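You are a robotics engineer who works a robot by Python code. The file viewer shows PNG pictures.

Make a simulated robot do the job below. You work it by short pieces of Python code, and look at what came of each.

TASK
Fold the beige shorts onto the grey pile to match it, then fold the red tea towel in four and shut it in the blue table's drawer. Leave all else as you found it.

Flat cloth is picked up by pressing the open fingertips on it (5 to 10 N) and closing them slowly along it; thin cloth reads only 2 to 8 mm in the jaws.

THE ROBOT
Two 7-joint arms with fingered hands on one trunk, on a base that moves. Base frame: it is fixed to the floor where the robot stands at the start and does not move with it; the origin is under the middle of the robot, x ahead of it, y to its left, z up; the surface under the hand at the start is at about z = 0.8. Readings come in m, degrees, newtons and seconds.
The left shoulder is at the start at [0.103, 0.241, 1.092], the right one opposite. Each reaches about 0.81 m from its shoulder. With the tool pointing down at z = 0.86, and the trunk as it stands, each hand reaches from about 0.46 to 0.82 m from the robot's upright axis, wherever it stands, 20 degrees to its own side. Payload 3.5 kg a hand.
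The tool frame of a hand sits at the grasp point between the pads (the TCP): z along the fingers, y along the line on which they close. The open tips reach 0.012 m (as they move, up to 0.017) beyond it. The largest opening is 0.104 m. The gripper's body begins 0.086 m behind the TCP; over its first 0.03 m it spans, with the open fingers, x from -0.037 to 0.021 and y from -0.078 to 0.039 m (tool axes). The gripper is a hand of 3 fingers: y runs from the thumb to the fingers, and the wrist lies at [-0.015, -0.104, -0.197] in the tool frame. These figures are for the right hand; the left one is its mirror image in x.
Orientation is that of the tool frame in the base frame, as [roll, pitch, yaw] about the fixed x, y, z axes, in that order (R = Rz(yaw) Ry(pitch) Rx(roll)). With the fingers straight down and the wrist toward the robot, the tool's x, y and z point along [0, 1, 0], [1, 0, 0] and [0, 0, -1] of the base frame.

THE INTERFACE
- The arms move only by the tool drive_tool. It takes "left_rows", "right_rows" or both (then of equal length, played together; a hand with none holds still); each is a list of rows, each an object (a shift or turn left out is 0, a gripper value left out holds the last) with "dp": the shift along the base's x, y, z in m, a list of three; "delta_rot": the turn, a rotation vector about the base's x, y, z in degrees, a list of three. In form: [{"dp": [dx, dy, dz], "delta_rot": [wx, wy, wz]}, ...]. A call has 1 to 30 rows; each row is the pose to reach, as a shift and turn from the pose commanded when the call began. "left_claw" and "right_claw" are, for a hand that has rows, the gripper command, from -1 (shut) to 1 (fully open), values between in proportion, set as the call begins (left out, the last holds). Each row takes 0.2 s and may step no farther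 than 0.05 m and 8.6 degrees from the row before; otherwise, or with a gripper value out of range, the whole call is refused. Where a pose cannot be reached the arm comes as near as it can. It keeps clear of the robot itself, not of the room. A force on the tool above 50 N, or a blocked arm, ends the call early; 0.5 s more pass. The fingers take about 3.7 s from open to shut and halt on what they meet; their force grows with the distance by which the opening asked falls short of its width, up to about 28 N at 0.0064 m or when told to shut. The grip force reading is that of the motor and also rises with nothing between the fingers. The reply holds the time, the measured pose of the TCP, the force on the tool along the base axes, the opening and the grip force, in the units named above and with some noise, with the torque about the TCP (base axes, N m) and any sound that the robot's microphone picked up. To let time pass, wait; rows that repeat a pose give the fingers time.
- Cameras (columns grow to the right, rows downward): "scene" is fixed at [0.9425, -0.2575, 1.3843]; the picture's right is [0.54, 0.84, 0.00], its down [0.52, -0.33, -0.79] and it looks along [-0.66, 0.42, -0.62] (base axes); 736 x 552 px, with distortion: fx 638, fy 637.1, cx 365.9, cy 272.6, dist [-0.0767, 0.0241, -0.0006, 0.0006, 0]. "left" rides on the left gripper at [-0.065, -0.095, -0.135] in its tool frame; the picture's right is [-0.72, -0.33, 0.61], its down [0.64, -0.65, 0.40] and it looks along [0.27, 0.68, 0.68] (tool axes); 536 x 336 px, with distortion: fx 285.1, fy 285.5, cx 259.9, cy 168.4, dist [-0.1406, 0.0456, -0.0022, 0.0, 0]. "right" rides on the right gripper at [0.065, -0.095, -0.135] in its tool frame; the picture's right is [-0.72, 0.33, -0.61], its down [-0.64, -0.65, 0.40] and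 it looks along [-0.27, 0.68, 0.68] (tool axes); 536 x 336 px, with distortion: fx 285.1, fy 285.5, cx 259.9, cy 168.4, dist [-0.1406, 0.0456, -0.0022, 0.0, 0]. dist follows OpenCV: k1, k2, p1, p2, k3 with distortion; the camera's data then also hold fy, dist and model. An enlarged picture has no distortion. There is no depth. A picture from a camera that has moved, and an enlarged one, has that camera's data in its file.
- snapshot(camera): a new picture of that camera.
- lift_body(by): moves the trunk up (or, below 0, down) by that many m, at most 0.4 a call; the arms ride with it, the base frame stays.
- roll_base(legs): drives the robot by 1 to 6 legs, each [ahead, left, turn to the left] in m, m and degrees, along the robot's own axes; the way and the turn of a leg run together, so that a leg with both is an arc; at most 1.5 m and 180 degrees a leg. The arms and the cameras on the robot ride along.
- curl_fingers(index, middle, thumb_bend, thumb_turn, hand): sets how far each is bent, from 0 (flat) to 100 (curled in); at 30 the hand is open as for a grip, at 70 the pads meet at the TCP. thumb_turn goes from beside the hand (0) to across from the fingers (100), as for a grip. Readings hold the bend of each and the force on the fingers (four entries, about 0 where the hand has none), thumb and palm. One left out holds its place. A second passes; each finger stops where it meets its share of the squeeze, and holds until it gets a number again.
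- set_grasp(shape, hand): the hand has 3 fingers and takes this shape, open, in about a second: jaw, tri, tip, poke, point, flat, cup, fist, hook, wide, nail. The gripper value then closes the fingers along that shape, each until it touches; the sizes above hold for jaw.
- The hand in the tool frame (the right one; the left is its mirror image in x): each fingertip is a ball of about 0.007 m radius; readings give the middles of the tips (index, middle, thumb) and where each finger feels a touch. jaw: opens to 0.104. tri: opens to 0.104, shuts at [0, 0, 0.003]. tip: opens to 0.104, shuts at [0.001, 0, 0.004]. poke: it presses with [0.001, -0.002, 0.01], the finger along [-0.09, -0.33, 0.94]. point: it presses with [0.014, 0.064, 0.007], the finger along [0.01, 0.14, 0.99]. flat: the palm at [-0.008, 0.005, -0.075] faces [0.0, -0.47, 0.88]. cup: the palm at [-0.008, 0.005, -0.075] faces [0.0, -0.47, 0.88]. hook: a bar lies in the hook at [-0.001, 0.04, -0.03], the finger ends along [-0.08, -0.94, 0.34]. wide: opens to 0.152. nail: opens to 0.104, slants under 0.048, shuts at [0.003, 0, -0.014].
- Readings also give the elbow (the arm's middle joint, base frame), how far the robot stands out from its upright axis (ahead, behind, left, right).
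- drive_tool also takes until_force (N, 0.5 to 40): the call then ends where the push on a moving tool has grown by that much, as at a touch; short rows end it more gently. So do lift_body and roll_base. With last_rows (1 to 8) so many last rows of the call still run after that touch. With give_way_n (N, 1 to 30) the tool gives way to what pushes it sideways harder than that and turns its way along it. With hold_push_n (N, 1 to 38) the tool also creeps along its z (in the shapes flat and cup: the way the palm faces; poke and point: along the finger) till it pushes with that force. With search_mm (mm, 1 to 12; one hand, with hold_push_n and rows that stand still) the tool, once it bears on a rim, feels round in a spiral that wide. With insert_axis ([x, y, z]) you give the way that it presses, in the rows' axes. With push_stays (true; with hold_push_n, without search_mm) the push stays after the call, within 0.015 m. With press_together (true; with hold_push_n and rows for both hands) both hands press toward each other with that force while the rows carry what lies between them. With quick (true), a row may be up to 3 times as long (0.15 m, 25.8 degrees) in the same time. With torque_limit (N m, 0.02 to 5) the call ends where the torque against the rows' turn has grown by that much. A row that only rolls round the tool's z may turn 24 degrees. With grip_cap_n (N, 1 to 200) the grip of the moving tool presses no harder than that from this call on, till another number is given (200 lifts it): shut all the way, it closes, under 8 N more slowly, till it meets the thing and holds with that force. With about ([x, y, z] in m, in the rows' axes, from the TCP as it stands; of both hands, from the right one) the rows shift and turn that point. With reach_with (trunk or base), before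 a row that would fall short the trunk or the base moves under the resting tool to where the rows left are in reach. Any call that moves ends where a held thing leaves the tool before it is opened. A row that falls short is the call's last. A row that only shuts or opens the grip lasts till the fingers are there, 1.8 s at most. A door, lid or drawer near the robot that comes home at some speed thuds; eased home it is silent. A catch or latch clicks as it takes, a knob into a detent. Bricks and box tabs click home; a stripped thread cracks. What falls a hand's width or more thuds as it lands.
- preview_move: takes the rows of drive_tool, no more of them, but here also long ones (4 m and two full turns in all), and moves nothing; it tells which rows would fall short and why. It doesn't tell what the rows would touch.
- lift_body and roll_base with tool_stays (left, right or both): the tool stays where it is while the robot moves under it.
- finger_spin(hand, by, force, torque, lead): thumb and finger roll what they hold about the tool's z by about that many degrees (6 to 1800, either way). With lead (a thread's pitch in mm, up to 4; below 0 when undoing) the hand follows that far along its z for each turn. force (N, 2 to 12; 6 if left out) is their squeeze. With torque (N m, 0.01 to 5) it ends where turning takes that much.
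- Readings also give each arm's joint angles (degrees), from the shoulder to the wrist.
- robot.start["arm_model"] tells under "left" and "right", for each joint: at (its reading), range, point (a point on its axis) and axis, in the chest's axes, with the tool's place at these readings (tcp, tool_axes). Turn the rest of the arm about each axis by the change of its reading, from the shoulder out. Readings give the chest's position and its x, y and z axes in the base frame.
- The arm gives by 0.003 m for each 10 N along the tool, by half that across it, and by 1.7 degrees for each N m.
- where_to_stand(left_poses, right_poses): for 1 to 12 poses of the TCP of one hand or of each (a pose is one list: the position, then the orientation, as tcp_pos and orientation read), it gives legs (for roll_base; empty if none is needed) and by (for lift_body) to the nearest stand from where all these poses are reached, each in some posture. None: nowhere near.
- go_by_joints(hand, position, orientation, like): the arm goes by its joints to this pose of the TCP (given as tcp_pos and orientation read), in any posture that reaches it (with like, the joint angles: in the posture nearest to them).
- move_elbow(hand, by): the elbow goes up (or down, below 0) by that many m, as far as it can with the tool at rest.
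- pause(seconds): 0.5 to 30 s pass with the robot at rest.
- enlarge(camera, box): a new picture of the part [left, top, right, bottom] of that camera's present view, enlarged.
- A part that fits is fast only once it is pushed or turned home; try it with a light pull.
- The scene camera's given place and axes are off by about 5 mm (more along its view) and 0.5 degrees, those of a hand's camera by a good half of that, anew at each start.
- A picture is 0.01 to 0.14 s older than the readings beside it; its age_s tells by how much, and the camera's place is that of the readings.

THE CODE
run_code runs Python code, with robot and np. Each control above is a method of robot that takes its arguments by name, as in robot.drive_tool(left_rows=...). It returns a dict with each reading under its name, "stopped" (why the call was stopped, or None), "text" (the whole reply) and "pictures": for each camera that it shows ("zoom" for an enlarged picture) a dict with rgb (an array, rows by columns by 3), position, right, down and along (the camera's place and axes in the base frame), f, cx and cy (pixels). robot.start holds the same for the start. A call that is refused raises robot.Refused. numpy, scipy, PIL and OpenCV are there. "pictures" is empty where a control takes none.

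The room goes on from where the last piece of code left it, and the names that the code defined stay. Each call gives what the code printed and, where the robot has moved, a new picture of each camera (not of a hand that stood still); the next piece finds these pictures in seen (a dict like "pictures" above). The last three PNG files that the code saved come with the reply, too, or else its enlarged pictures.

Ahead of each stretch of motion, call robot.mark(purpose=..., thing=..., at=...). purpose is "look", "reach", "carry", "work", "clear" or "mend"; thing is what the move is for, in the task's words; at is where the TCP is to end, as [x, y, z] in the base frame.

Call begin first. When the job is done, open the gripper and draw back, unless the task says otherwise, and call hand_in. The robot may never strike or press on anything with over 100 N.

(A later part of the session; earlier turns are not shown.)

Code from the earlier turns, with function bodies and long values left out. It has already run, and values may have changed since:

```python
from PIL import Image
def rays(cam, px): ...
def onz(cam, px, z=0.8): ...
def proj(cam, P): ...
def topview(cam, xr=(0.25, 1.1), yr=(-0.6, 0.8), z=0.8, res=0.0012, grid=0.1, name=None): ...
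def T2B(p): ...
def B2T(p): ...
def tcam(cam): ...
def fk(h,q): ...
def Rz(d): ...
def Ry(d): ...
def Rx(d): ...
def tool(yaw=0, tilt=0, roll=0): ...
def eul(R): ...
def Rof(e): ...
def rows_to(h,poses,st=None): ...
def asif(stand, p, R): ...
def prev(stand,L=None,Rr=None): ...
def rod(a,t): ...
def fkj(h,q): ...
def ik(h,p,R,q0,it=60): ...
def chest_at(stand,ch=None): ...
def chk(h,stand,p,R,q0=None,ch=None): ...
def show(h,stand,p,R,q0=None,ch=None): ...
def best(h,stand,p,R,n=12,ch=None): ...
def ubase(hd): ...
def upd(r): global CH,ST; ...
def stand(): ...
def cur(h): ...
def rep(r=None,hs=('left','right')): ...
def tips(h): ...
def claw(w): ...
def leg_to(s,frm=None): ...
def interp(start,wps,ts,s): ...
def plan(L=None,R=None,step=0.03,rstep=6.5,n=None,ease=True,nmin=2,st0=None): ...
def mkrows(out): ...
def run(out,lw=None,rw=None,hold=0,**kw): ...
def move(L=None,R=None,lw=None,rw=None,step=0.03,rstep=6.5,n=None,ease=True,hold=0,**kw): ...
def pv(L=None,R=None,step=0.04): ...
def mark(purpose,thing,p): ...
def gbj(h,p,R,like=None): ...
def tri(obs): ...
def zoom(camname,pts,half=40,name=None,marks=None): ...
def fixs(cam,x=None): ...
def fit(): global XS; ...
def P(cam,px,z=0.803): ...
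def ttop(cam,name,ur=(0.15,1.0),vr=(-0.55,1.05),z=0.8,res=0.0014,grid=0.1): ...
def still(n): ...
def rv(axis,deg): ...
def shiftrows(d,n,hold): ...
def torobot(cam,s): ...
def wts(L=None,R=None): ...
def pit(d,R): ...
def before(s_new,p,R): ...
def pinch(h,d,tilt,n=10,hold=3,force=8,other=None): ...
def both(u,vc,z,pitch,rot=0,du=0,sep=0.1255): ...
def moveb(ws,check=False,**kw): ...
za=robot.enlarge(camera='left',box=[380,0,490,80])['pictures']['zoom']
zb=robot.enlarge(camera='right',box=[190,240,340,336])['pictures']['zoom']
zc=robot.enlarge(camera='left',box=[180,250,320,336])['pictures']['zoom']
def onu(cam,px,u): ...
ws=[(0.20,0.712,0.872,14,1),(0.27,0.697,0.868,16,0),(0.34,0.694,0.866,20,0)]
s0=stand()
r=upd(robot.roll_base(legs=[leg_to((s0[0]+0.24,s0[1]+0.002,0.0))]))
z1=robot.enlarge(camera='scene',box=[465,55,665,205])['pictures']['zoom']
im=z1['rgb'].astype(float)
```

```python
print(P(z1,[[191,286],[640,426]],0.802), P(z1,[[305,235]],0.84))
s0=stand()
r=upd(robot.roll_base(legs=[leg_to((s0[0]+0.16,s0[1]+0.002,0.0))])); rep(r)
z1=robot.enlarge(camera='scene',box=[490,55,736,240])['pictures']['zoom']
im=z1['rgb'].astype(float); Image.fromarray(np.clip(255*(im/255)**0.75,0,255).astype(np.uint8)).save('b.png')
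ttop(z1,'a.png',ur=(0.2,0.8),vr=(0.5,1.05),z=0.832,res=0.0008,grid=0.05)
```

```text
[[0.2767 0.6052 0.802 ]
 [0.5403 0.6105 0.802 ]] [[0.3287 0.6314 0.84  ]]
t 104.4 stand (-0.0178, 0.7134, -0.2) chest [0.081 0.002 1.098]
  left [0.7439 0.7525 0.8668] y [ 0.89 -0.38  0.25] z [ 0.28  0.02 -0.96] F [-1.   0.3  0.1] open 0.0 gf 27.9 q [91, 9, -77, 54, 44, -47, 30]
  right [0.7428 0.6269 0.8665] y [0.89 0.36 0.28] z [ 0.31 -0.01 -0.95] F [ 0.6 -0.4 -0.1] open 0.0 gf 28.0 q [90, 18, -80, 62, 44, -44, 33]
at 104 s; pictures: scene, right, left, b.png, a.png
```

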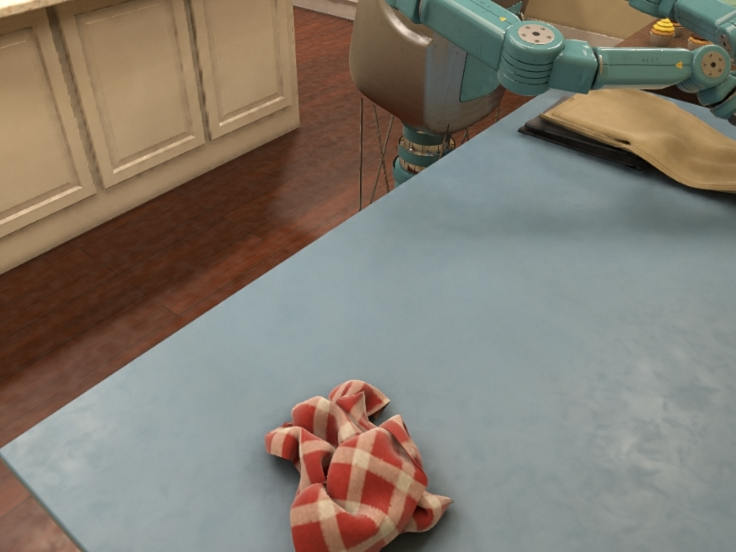

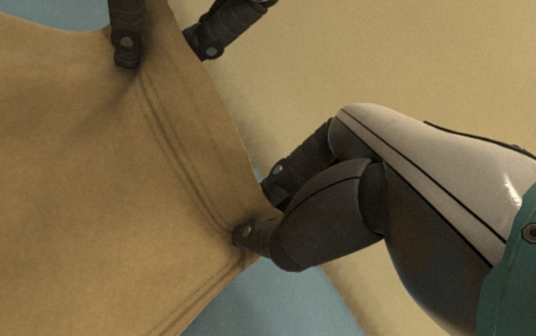

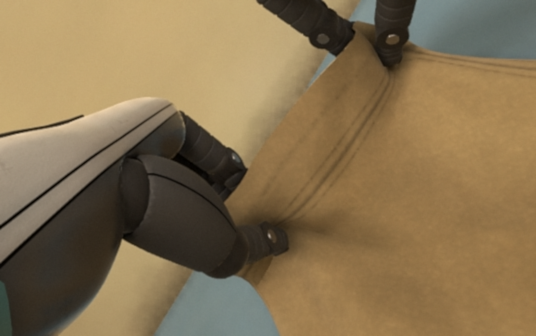

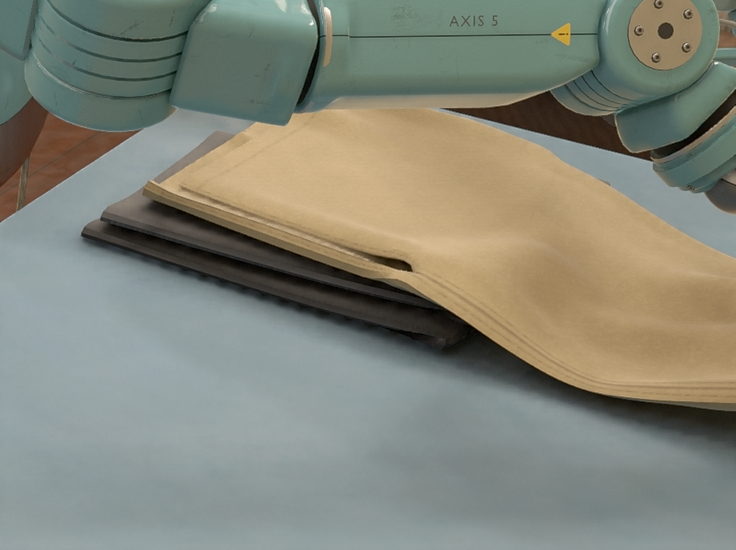

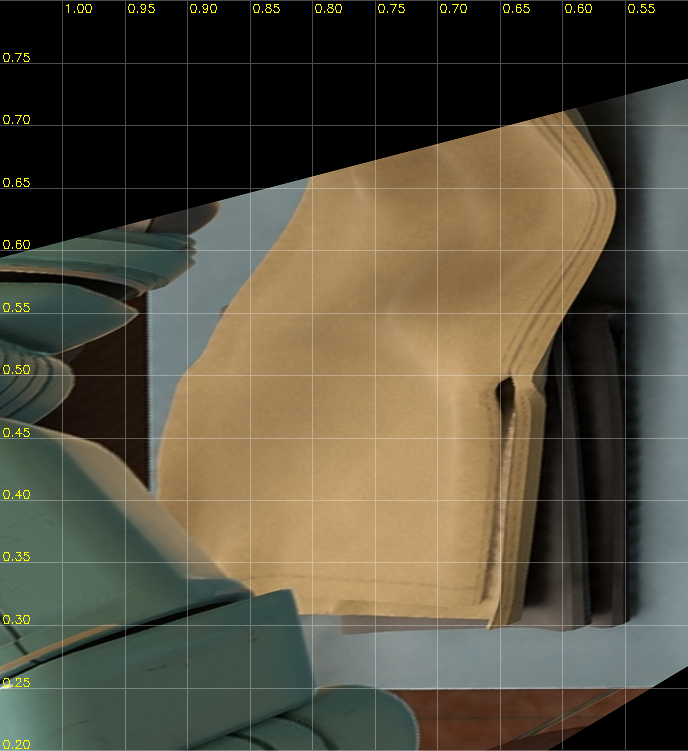

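```python
mark('work','beige shorts',(0.345,0.753,0.862))
ws=[(0.758,0.691,0.885,22,0),(0.735,0.691,0.94,26,0),(0.66,0.691,1.0,32,0)]
moveb(ws,True)
r=moveb(ws,step=0.022); rep(r)
z1=robot.enlarge(camera='scene',box=[490,20,736,205])['pictures']['zoom']
s0=stand()
r=upd(robot.roll_base(legs=[leg_to((s0[0]-0.19,s0[1],0.0))])); rep(r)
z2=robot.enlarge(camera='scene',box=[490,20,736,205])['pictures']['zoom']
```

```text
7 every row is in reach
{"left joints allow a turn about the tool's z of": [110.0, -120.0], "right joints allow a turn about the tool's z of": [140.0, -120.0]}
t 107.6 stand (-0.0173, 0.7134, -0.2) chest [0.082 0.002 1.098]
  left [0.6602 0.7533 0.9989] y [ 0.82 -0.37  0.43] z [ 0.47  0.02 -0.88] F [-1.   0.1  0.7] open 0.0 gf 28.4 q [96, 23, -74, 96, 30, -69, 49]
  right [0.6604 0.6281 0.9997] y [0.8  0.38 0.46] z [ 0.5  -0.01 -0.87] F [ 1.6 -0.8  0.2] open 0.0 gf 27.7 q [96, 32, -75, 101, 32, -64, 49]
t 109.2 stand (-0.2127, 0.7165, 0.0) chest [ 0.082 -0.001  1.098]
  left [0.465  0.7542 1.0001] y [ 0.82 -0.37  0.44] z [ 0.48  0.02 -0.88] F [-1.2 -0.4  0.7] open 0.0 gf 28.1 q [96, 24, -74, 96, 30, -69, 49]
  right [0.4655 0.629  1.0012] y [0.8  0.38 0.46] z [ 0.5  -0.01 -0.87] F [ 1.1 -1.   0.5] open 0.0 gf 28.2 q [96, 32, -75, 101, 32, -64, 49]
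at 109 s; pictures: scene, right, left, 143_zoom.png, 145_zoom.png
```

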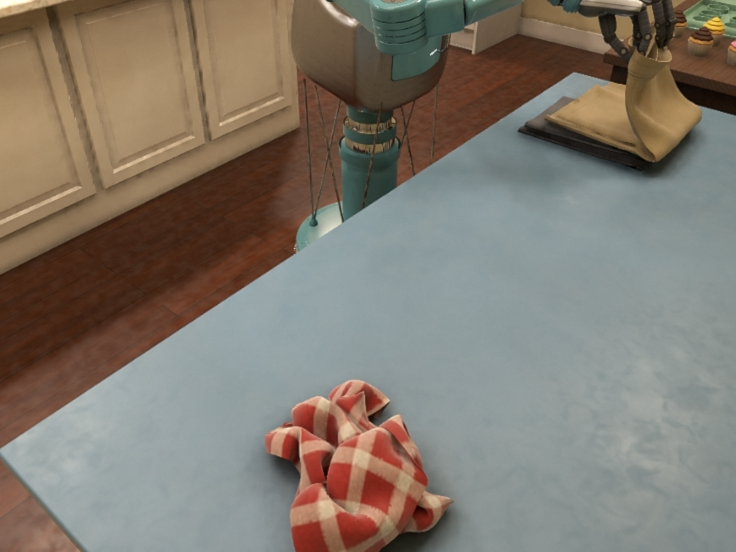

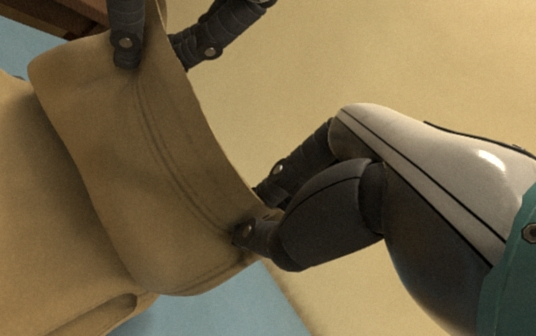

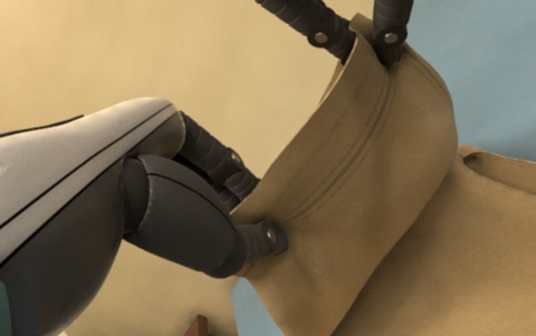

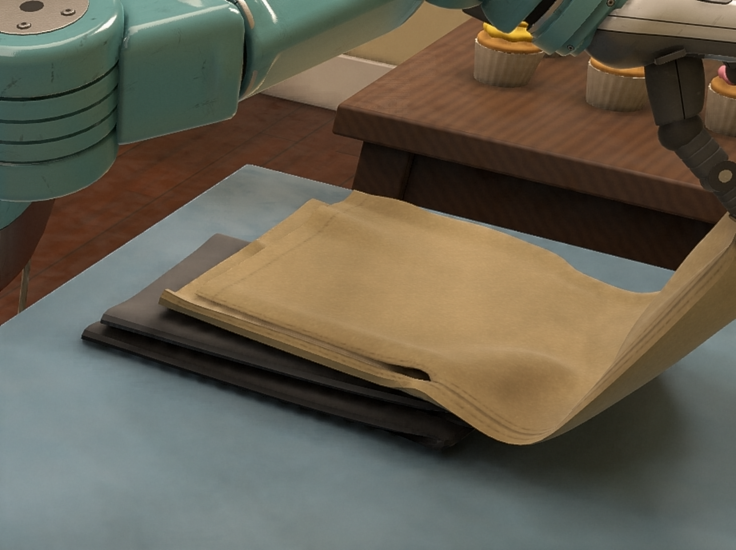

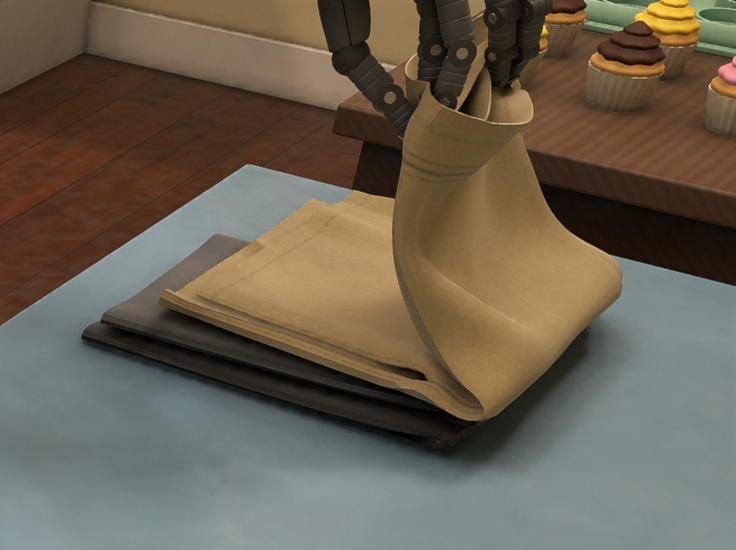

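```python
ws=[(0.395,0.691,0.94,35,0),(0.35,0.691,0.872,38,0)]
moveb(ws,True)
r=moveb(ws,step=0.02); rep(r)
z1=robot.enlarge(camera='scene',box=[500,30,720,195])['pictures']['zoom']
ttop(z1,'a.png',ur=(0.2,0.7),vr=(0.5,1.05),z=0.845,res=0.0008,grid=0.05)
Image.fromarray(z1['rgb']).save('b.png')
```

```text
7 every row is in reach
{"left joints allow a turn about the tool's z of": [80.0, -90.0], "right joints allow a turn about the tool's z of": [100.0, -70.0]}
t 113.9 stand (-0.2125, 0.7164, 0.0) chest [ 0.084 -0.001  1.098]
  left [0.3515 0.7538 0.8704] y [ 0.77 -0.38  0.51] z [ 0.56  0.03 -0.83] F [-0.4  0.8  1.1] open 0.0 gf 27.7 q [78, 30, -86, 122, -1, -80, 68]
  right [0.3517 0.628  0.8703] y [0.76 0.37 0.54] z [ 0.58 -0.01 -0.81] F [ 1.6 -1.6  0.6] open 0.0 gf 28.0 q [74, 40, -84, 127, -4, -73, 67]
at 114 s; pictures: scene, right, left, a.png, b.png
```

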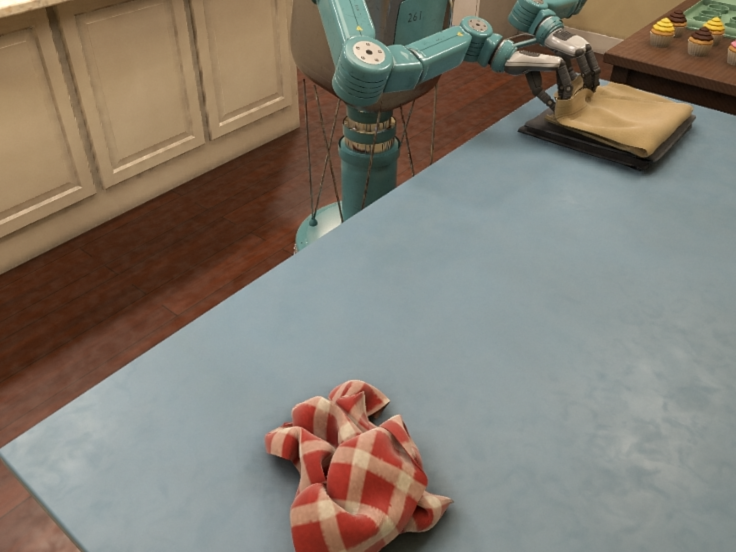

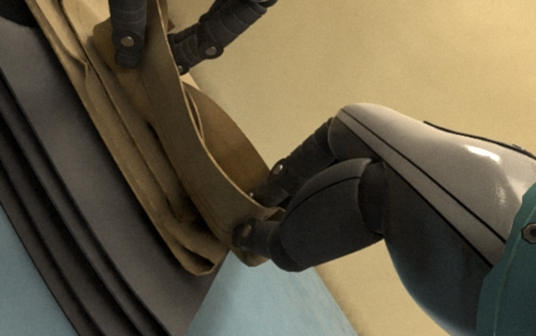

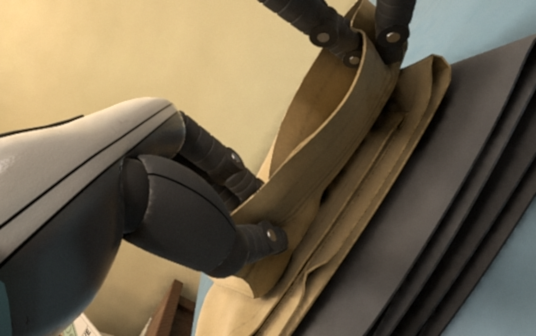

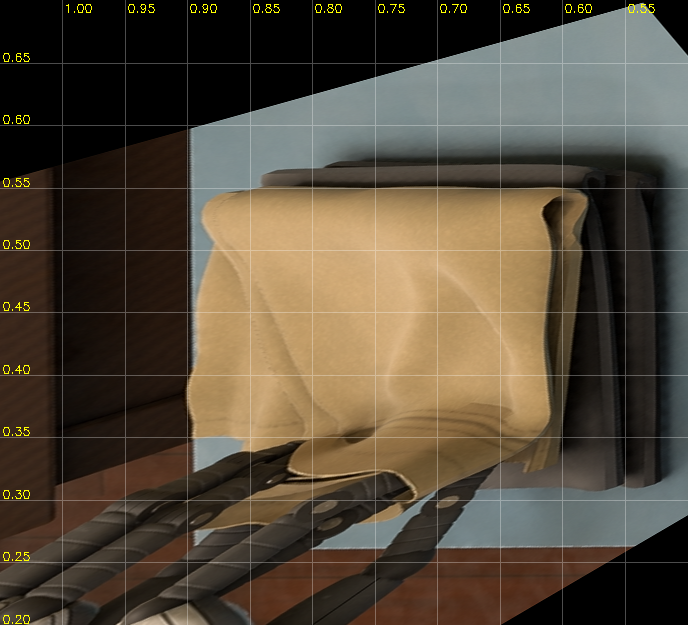

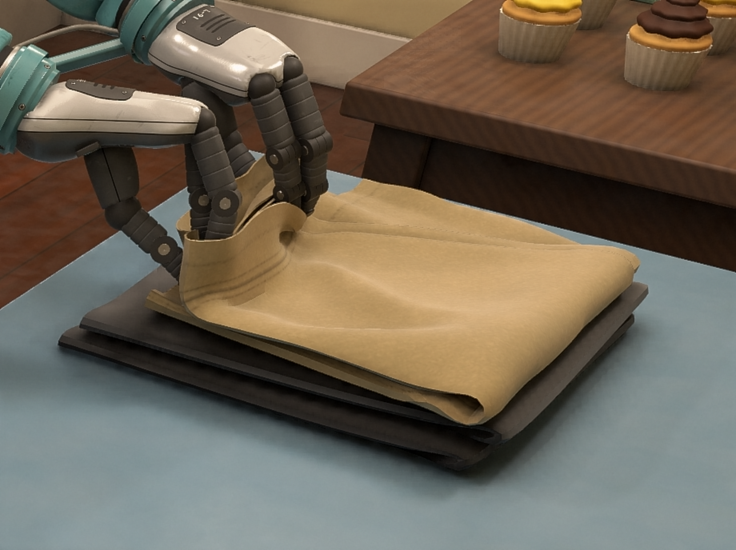

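```python
ws=[(0.333,0.691,0.86,56,0)]
moveb(ws,True)
r=moveb(ws,n=5); rep(r)
mark('clear','beige shorts',(0.25,0.76,0.90))
r=moveb([(0.325,0.691,0.868,56,0)],lw=0.03,rw=0.03,n=6); rep(r)
print(tips('left'),tips('right'))
z1=robot.enlarge(camera='scene',box=[500,30,720,195])['pictures']['zoom']
```

```text
5 every row is in reach
{"left joints allow a turn about the tool's z of": [110.0, -110.0], "right joints allow a turn about the tool's z of": [90.0, -110.0]}
t 115.5 stand (-0.2125, 0.7164, 0.0) chest [ 0.084 -0.001  1.098]
  left [0.3335 0.7538 0.8602] y [ 0.57 -0.37  0.73] z [ 0.79  0.02 -0.61] F [-0.6  1.6  1.8] open 0.0 gf 27.8 q [70, 30, -96, 122, -34, -84, 75]
  right [0.3327 0.6284 0.8605] y [0.54 0.37 0.75] z [ 0.81 -0.01 -0.58] F [ 3.  -1.7  1. ] open 0.0 gf 27.9 q [64, 40, -91, 126, -40, -75, 75]
{"left joints allow a turn about the tool's z of": [110.0, -100.0], "right joints allow a turn about the tool's z of": [120.0, -110.0]}
t 117.3 stand (-0.2125, 0.7164, 0.0) chest [ 0.084 -0.001  1.098]
  left [0.3251 0.754  0.8674] y [ 0.57 -0.38  0.73] z [ 0.79  0.03 -0.61] F [-1.7  0.8  1.6] open 0.0314 gf 0.0 q [70, 30, -96, 124, -34, -85, 73]
  right [0.326  0.6283 0.8679] y [0.55 0.37 0.75] z [ 0.81 -0.01 -0.59] F [ 2.7 -1.3  0.5] open 0.0292 gf 0.1 q [65, 40, -92, 128, -39, -76, 75]
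[[0.3392 0.7403 0.879 ]
 [0.3432 0.7567 0.8846]
 [0.3141 0.7622 0.8485]] [[0.3404 0.6415 0.8805]
 [0.3431 0.6266 0.886 ]
 [0.3155 0.62   0.8485]]
at 117 s; pictures: scene, right, left, 154_zoom.png
```

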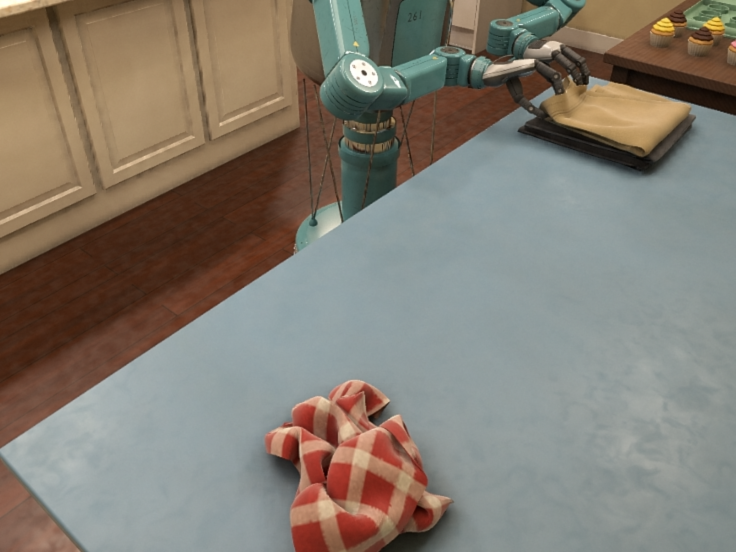

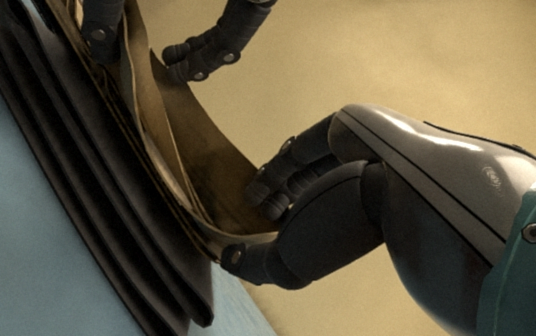

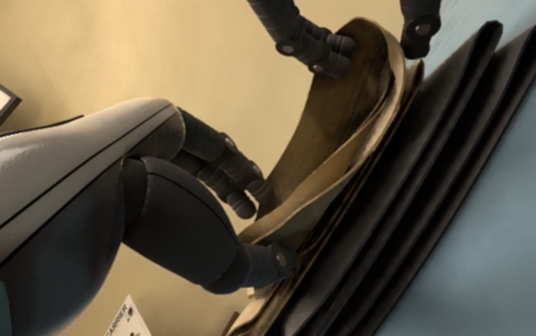

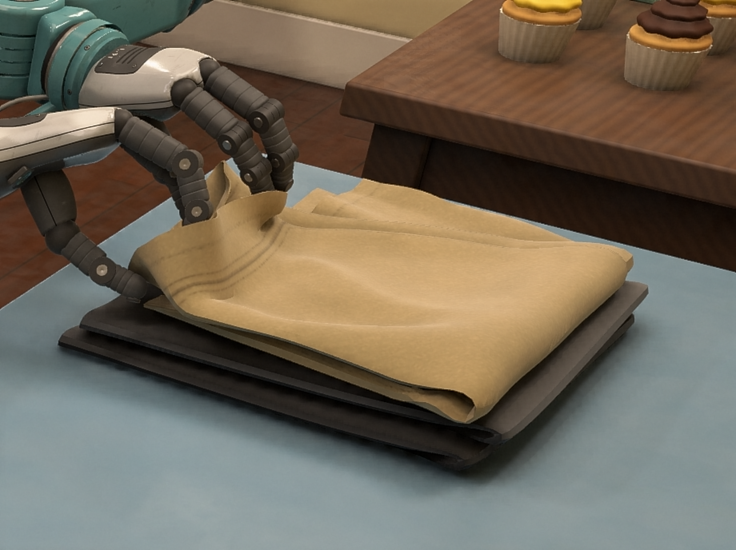

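```python
s0=stand()
r=upd(robot.roll_base(legs=[leg_to((s0[0]-0.15,s0[1],0.0))])); rep(r)
z1=robot.enlarge(camera='scene',box=[500,30,720,195])['pictures']['zoom']
ttop(z1,'a.png',ur=(0.2,0.7),vr=(0.5,1.05),z=0.845,res=0.0008,grid=0.05)
Image.fromarray(z1['rgb']).save('b.png')
```

```text
t 119.0 stand (-0.359, 0.7171, -0.3) chest [ 0.081 -0.001  1.098]
  left [0.1758 0.7544 0.8678] y [ 0.57 -0.38  0.73] z [ 0.79  0.03 -0.61] F [-1.6  0.7  2.2] open 0.0314 gf 0.1 q [70, 30, -96, 124, -34, -85, 73]
  right [0.1767 0.6289 0.8681] y [0.55 0.37 0.75] z [ 0.81 -0.01 -0.59] F [ 2.2 -1.8  0.5] open 0.0296 gf 0.1 q [65, 40, -92, 128, -39, -76, 75]
at 119 s; pictures: scene, right, left, a.png, b.png
```

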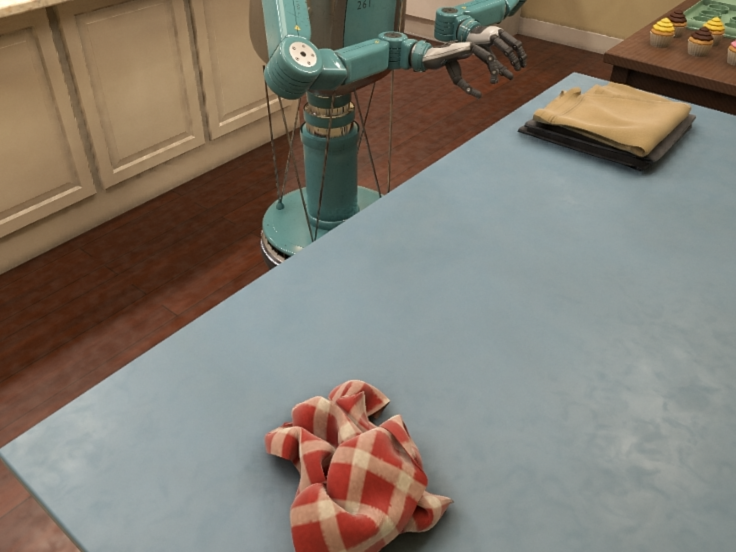

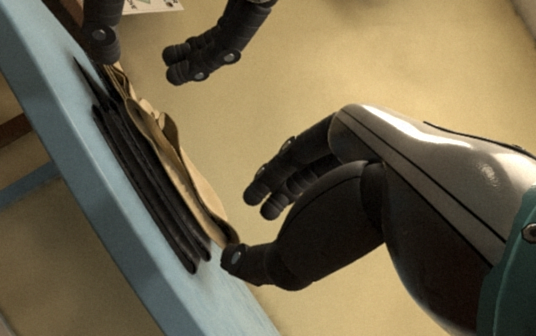

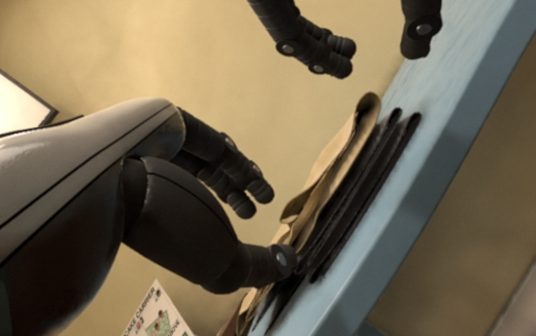

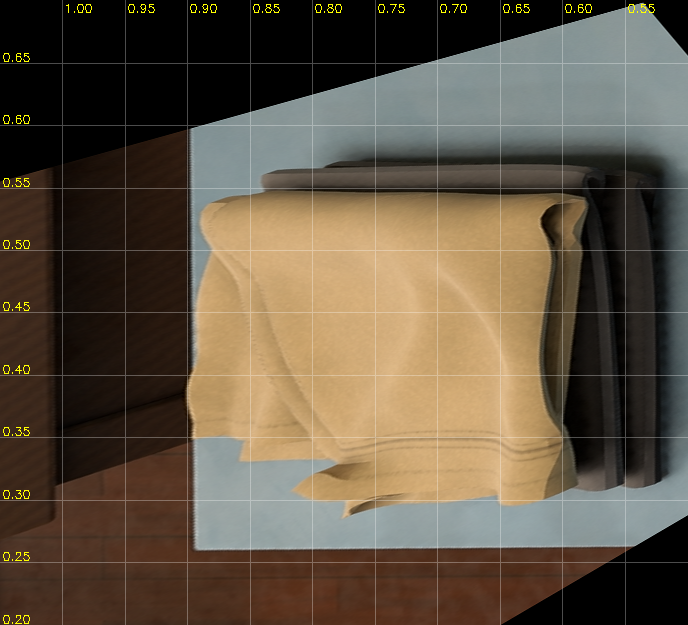

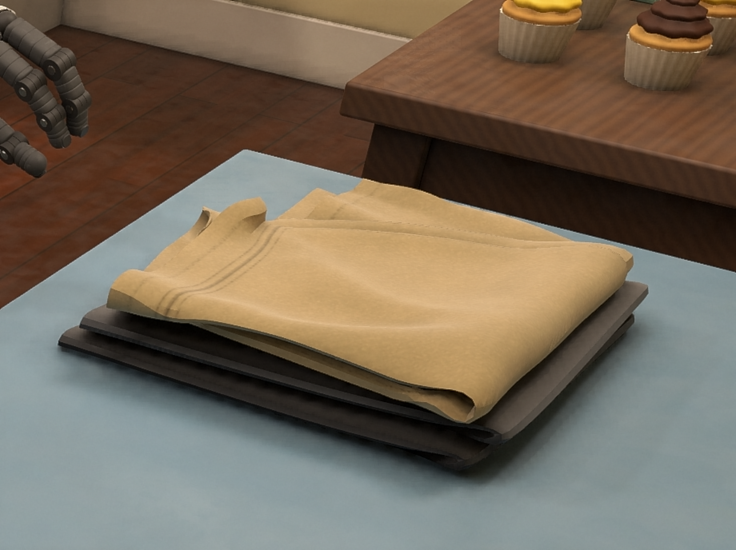

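```python
def upright(cam,name,scale=1.0):
    # turn the picture so that the room's up is up
    r=np.array(cam['right']); d=np.array(cam['down']); ang=np.degrees(np.arctan2(r[2],-d[2]))
    im=Image.fromarray(cam['rgb'])
    if scale!=1: im=im.resize((int(im.width*scale),int(im.height*scale)),Image.BICUBIC)
    im.rotate(ang,expand=True,resample=Image.BICUBIC).save(name)
za=robot.enlarge(camera='right',box=[50,40,290,290])['pictures']['zoom']
zb=robot.enlarge(camera='left',box=[200,80,440,336])['pictures']['zoom']
upright(za,'a.png',2); upright(zb,'b.png',2)
z2=robot.enlarge(camera='scene',box=[525,65,645,140])['pictures']['zoom']; Image.fromarray(z2['rgb']).save('c.png')
```

```text
at 119 s; pictures: a.png, b.png, c.png
```

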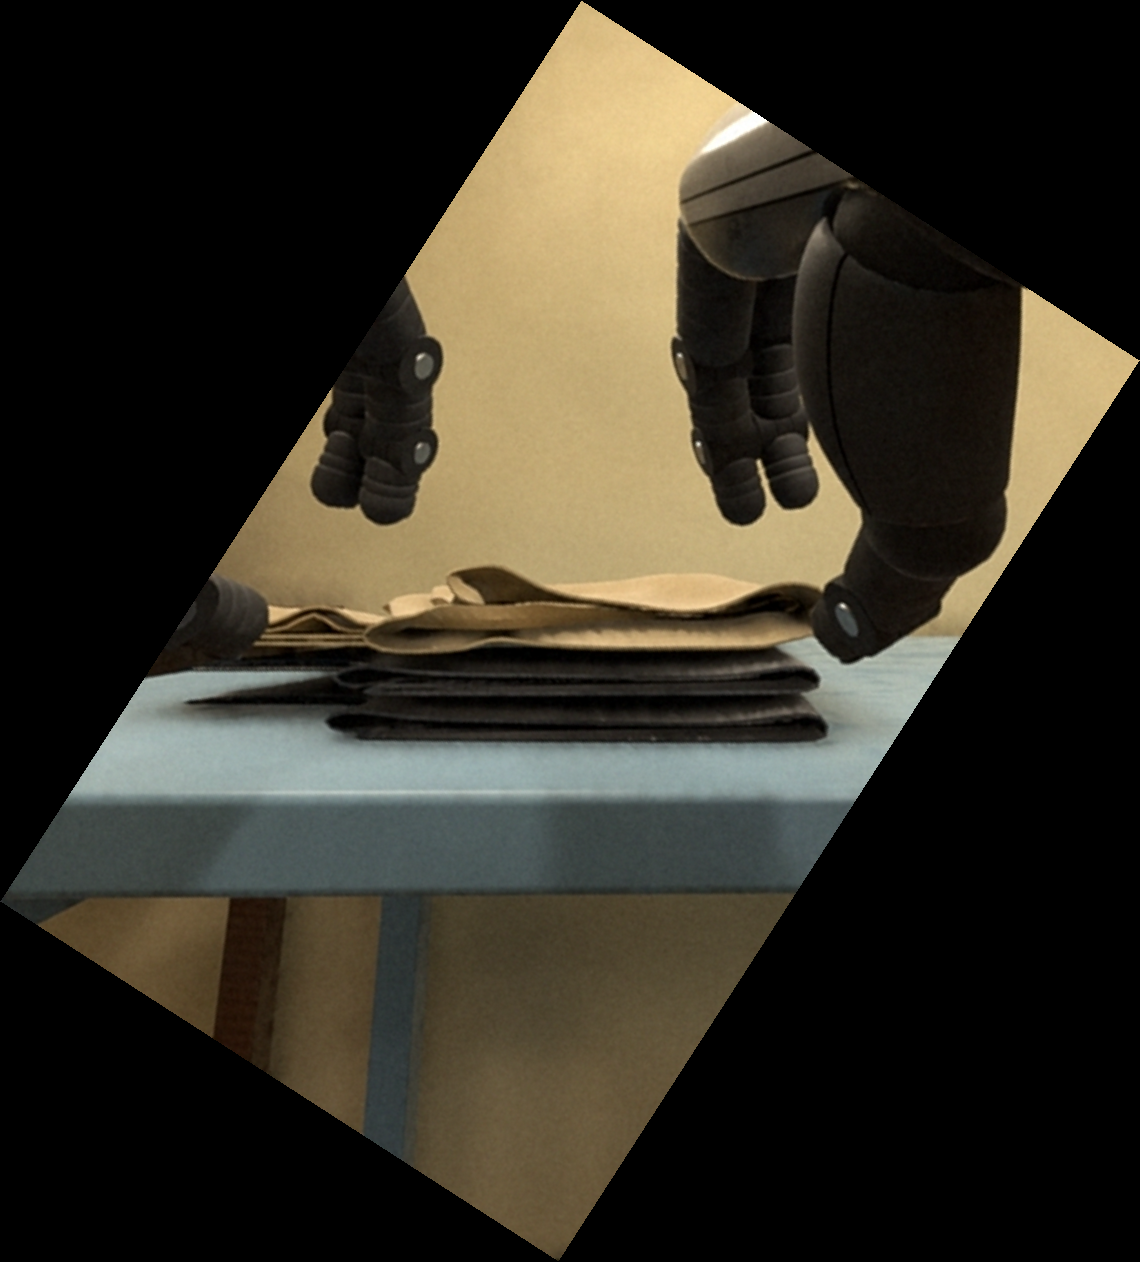

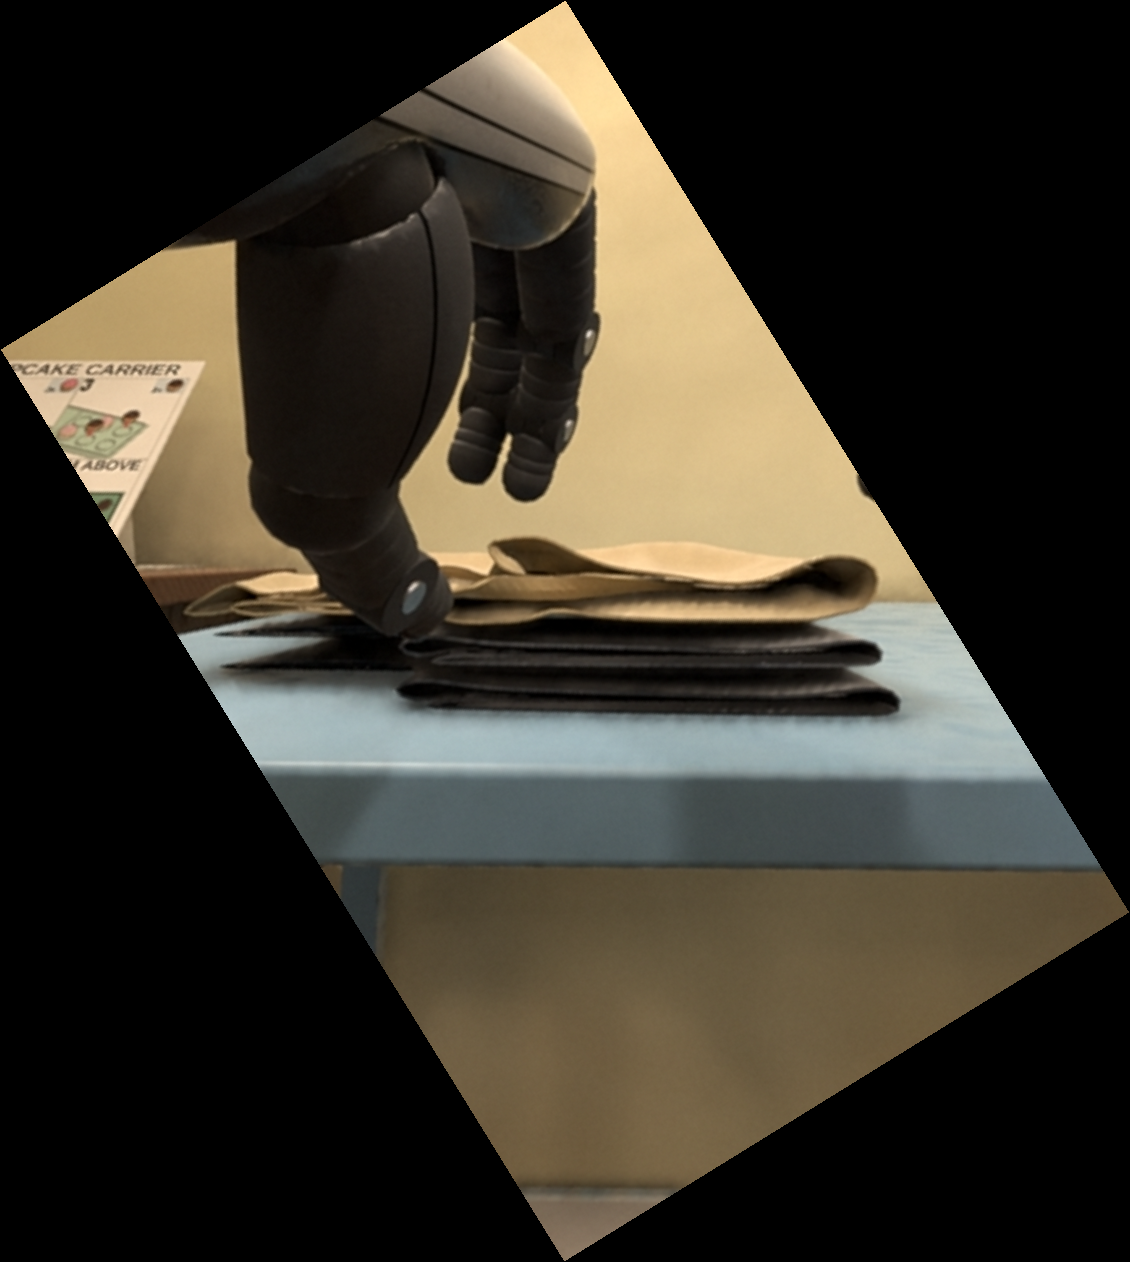

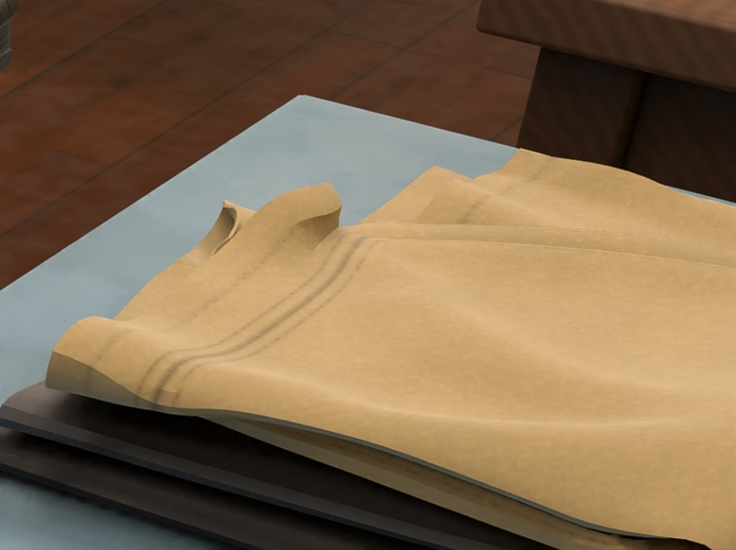

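```python
mark('reach','red tea towel',(0.55,-0.15,0.9))
s0=stand()
r=upd(robot.roll_base(legs=[leg_to((s0[0]-0.02,0.05,0.0))])); rep(r)
S7={c:robot.snapshot(camera=c)['pictures'][c] for c in ('scene','left','right')}
upright(S7['right'],'a.png',1.5); upright(S7['left'],'b.png',1.5)
```

```text
t 122.9 stand (-0.3732, 0.0595, -0.3) chest [0.077 0.001 1.098]
  left [0.157  0.0993 0.8675] y [ 0.57 -0.38  0.73] z [ 0.79  0.03 -0.61] F [-1.4  0.9  1.7] open 0.0314 gf 0.1 q [70, 30, -96, 124, -34, -85, 73]
  right [ 0.158  -0.0263  0.8678] y [0.55 0.37 0.75] z [ 0.81 -0.01 -0.59] F [ 2.1 -2.2  1.5] open 0.0296 gf 0.0 q [65, 40, -92, 128, -39, -76, 75]
at 123 s; pictures: scene, right, left, a.png, b.png
```

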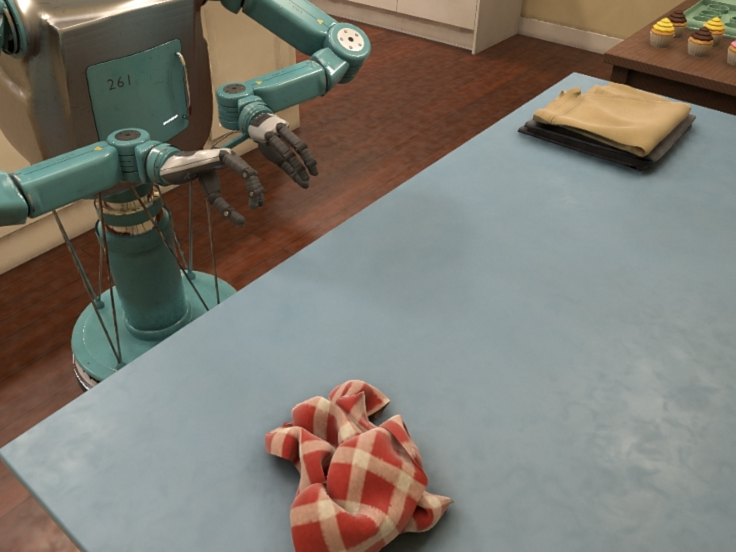

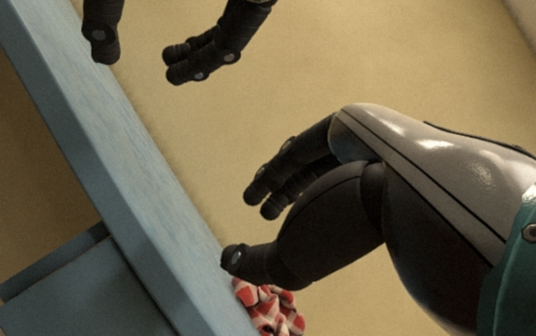

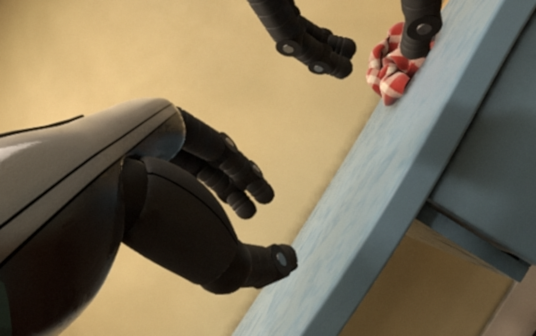

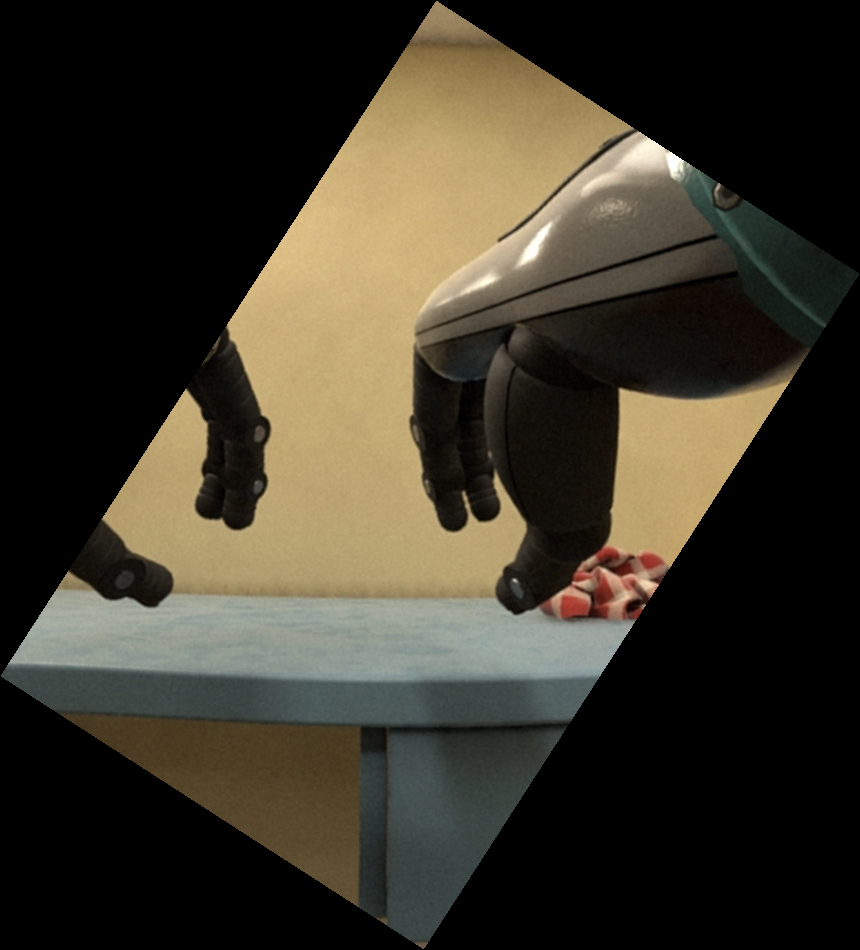

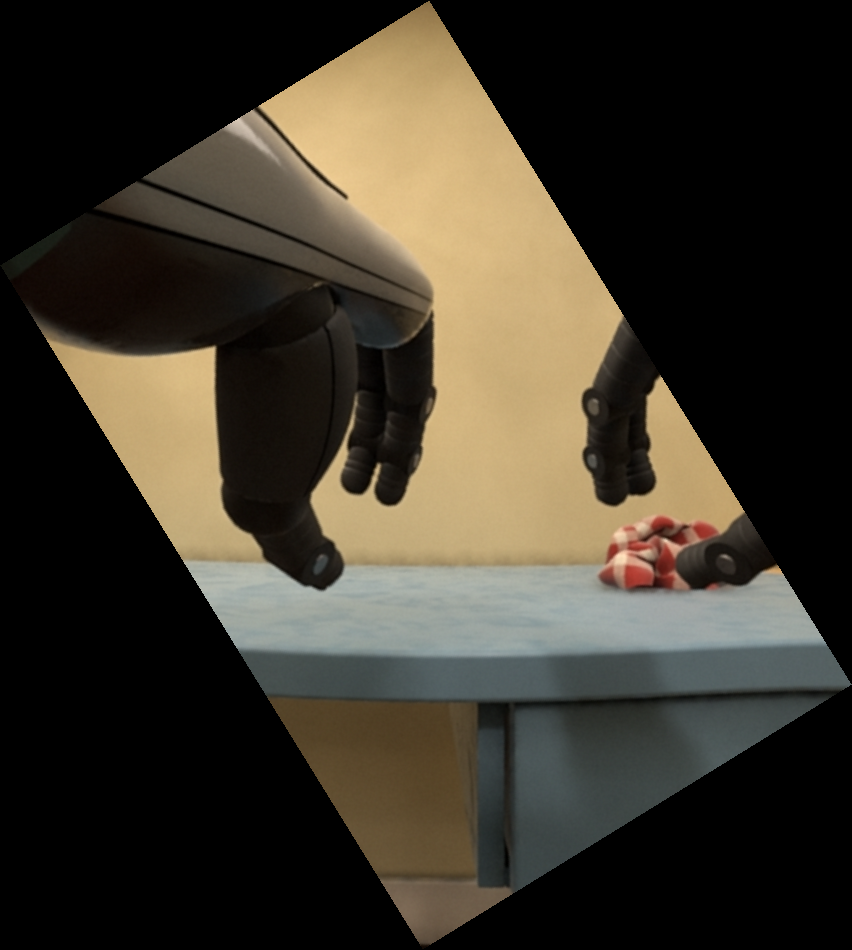

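```python
print(tri([(S7['right'],(110,236)),(S7['left'],(428,200))]), tri([(S7['right'],(0,285)),(S7['left'],(520,283))]))
for u in (0.235,0.25): print(u,onu(S7['right'],[[110,236],[3,305]],u),onu(S7['left'],[[428,200],[530,265],[520,283]],u))
zt=robot.enlarge(camera='scene',box=[250,370,470,552])['pictures']['zoom']
im=Image.fromarray(zt['rgb']); im.resize((int(im.width*1.6),int(im.height*1.6)),Image.BICUBIC).save('a.png')
za=robot.enlarge(camera='right',box=[222,260,322,336])['pictures']['zoom']; upright(za,'b.png',1.5)
zb=robot.enlarge(camera='left',box=[350,15,450,115])['pictures']['zoom']; upright(zb,'c.png',2)
```

```text
(array([0.249 , 0.0207, 0.7609]), [0.0019, 0.0019]) (array([0.2679, 0.0392, 0.6412]), [0.0044, 0.0044])
0.235 [[0.235  0.0194 0.7679]
 [0.235  0.0185 0.6649]] [[0.235  0.0234 0.7642]
 [0.235  0.0259 0.6623]
 [0.235  0.0433 0.6615]]
0.25 [[0.25   0.0206 0.7626]
 [0.25   0.0197 0.6534]] [[0.25   0.0205 0.7585]
 [0.25   0.0232 0.6506]
 [0.25   0.0416 0.6497]]
at 123 s; pictures: a.png, b.png, c.png
```

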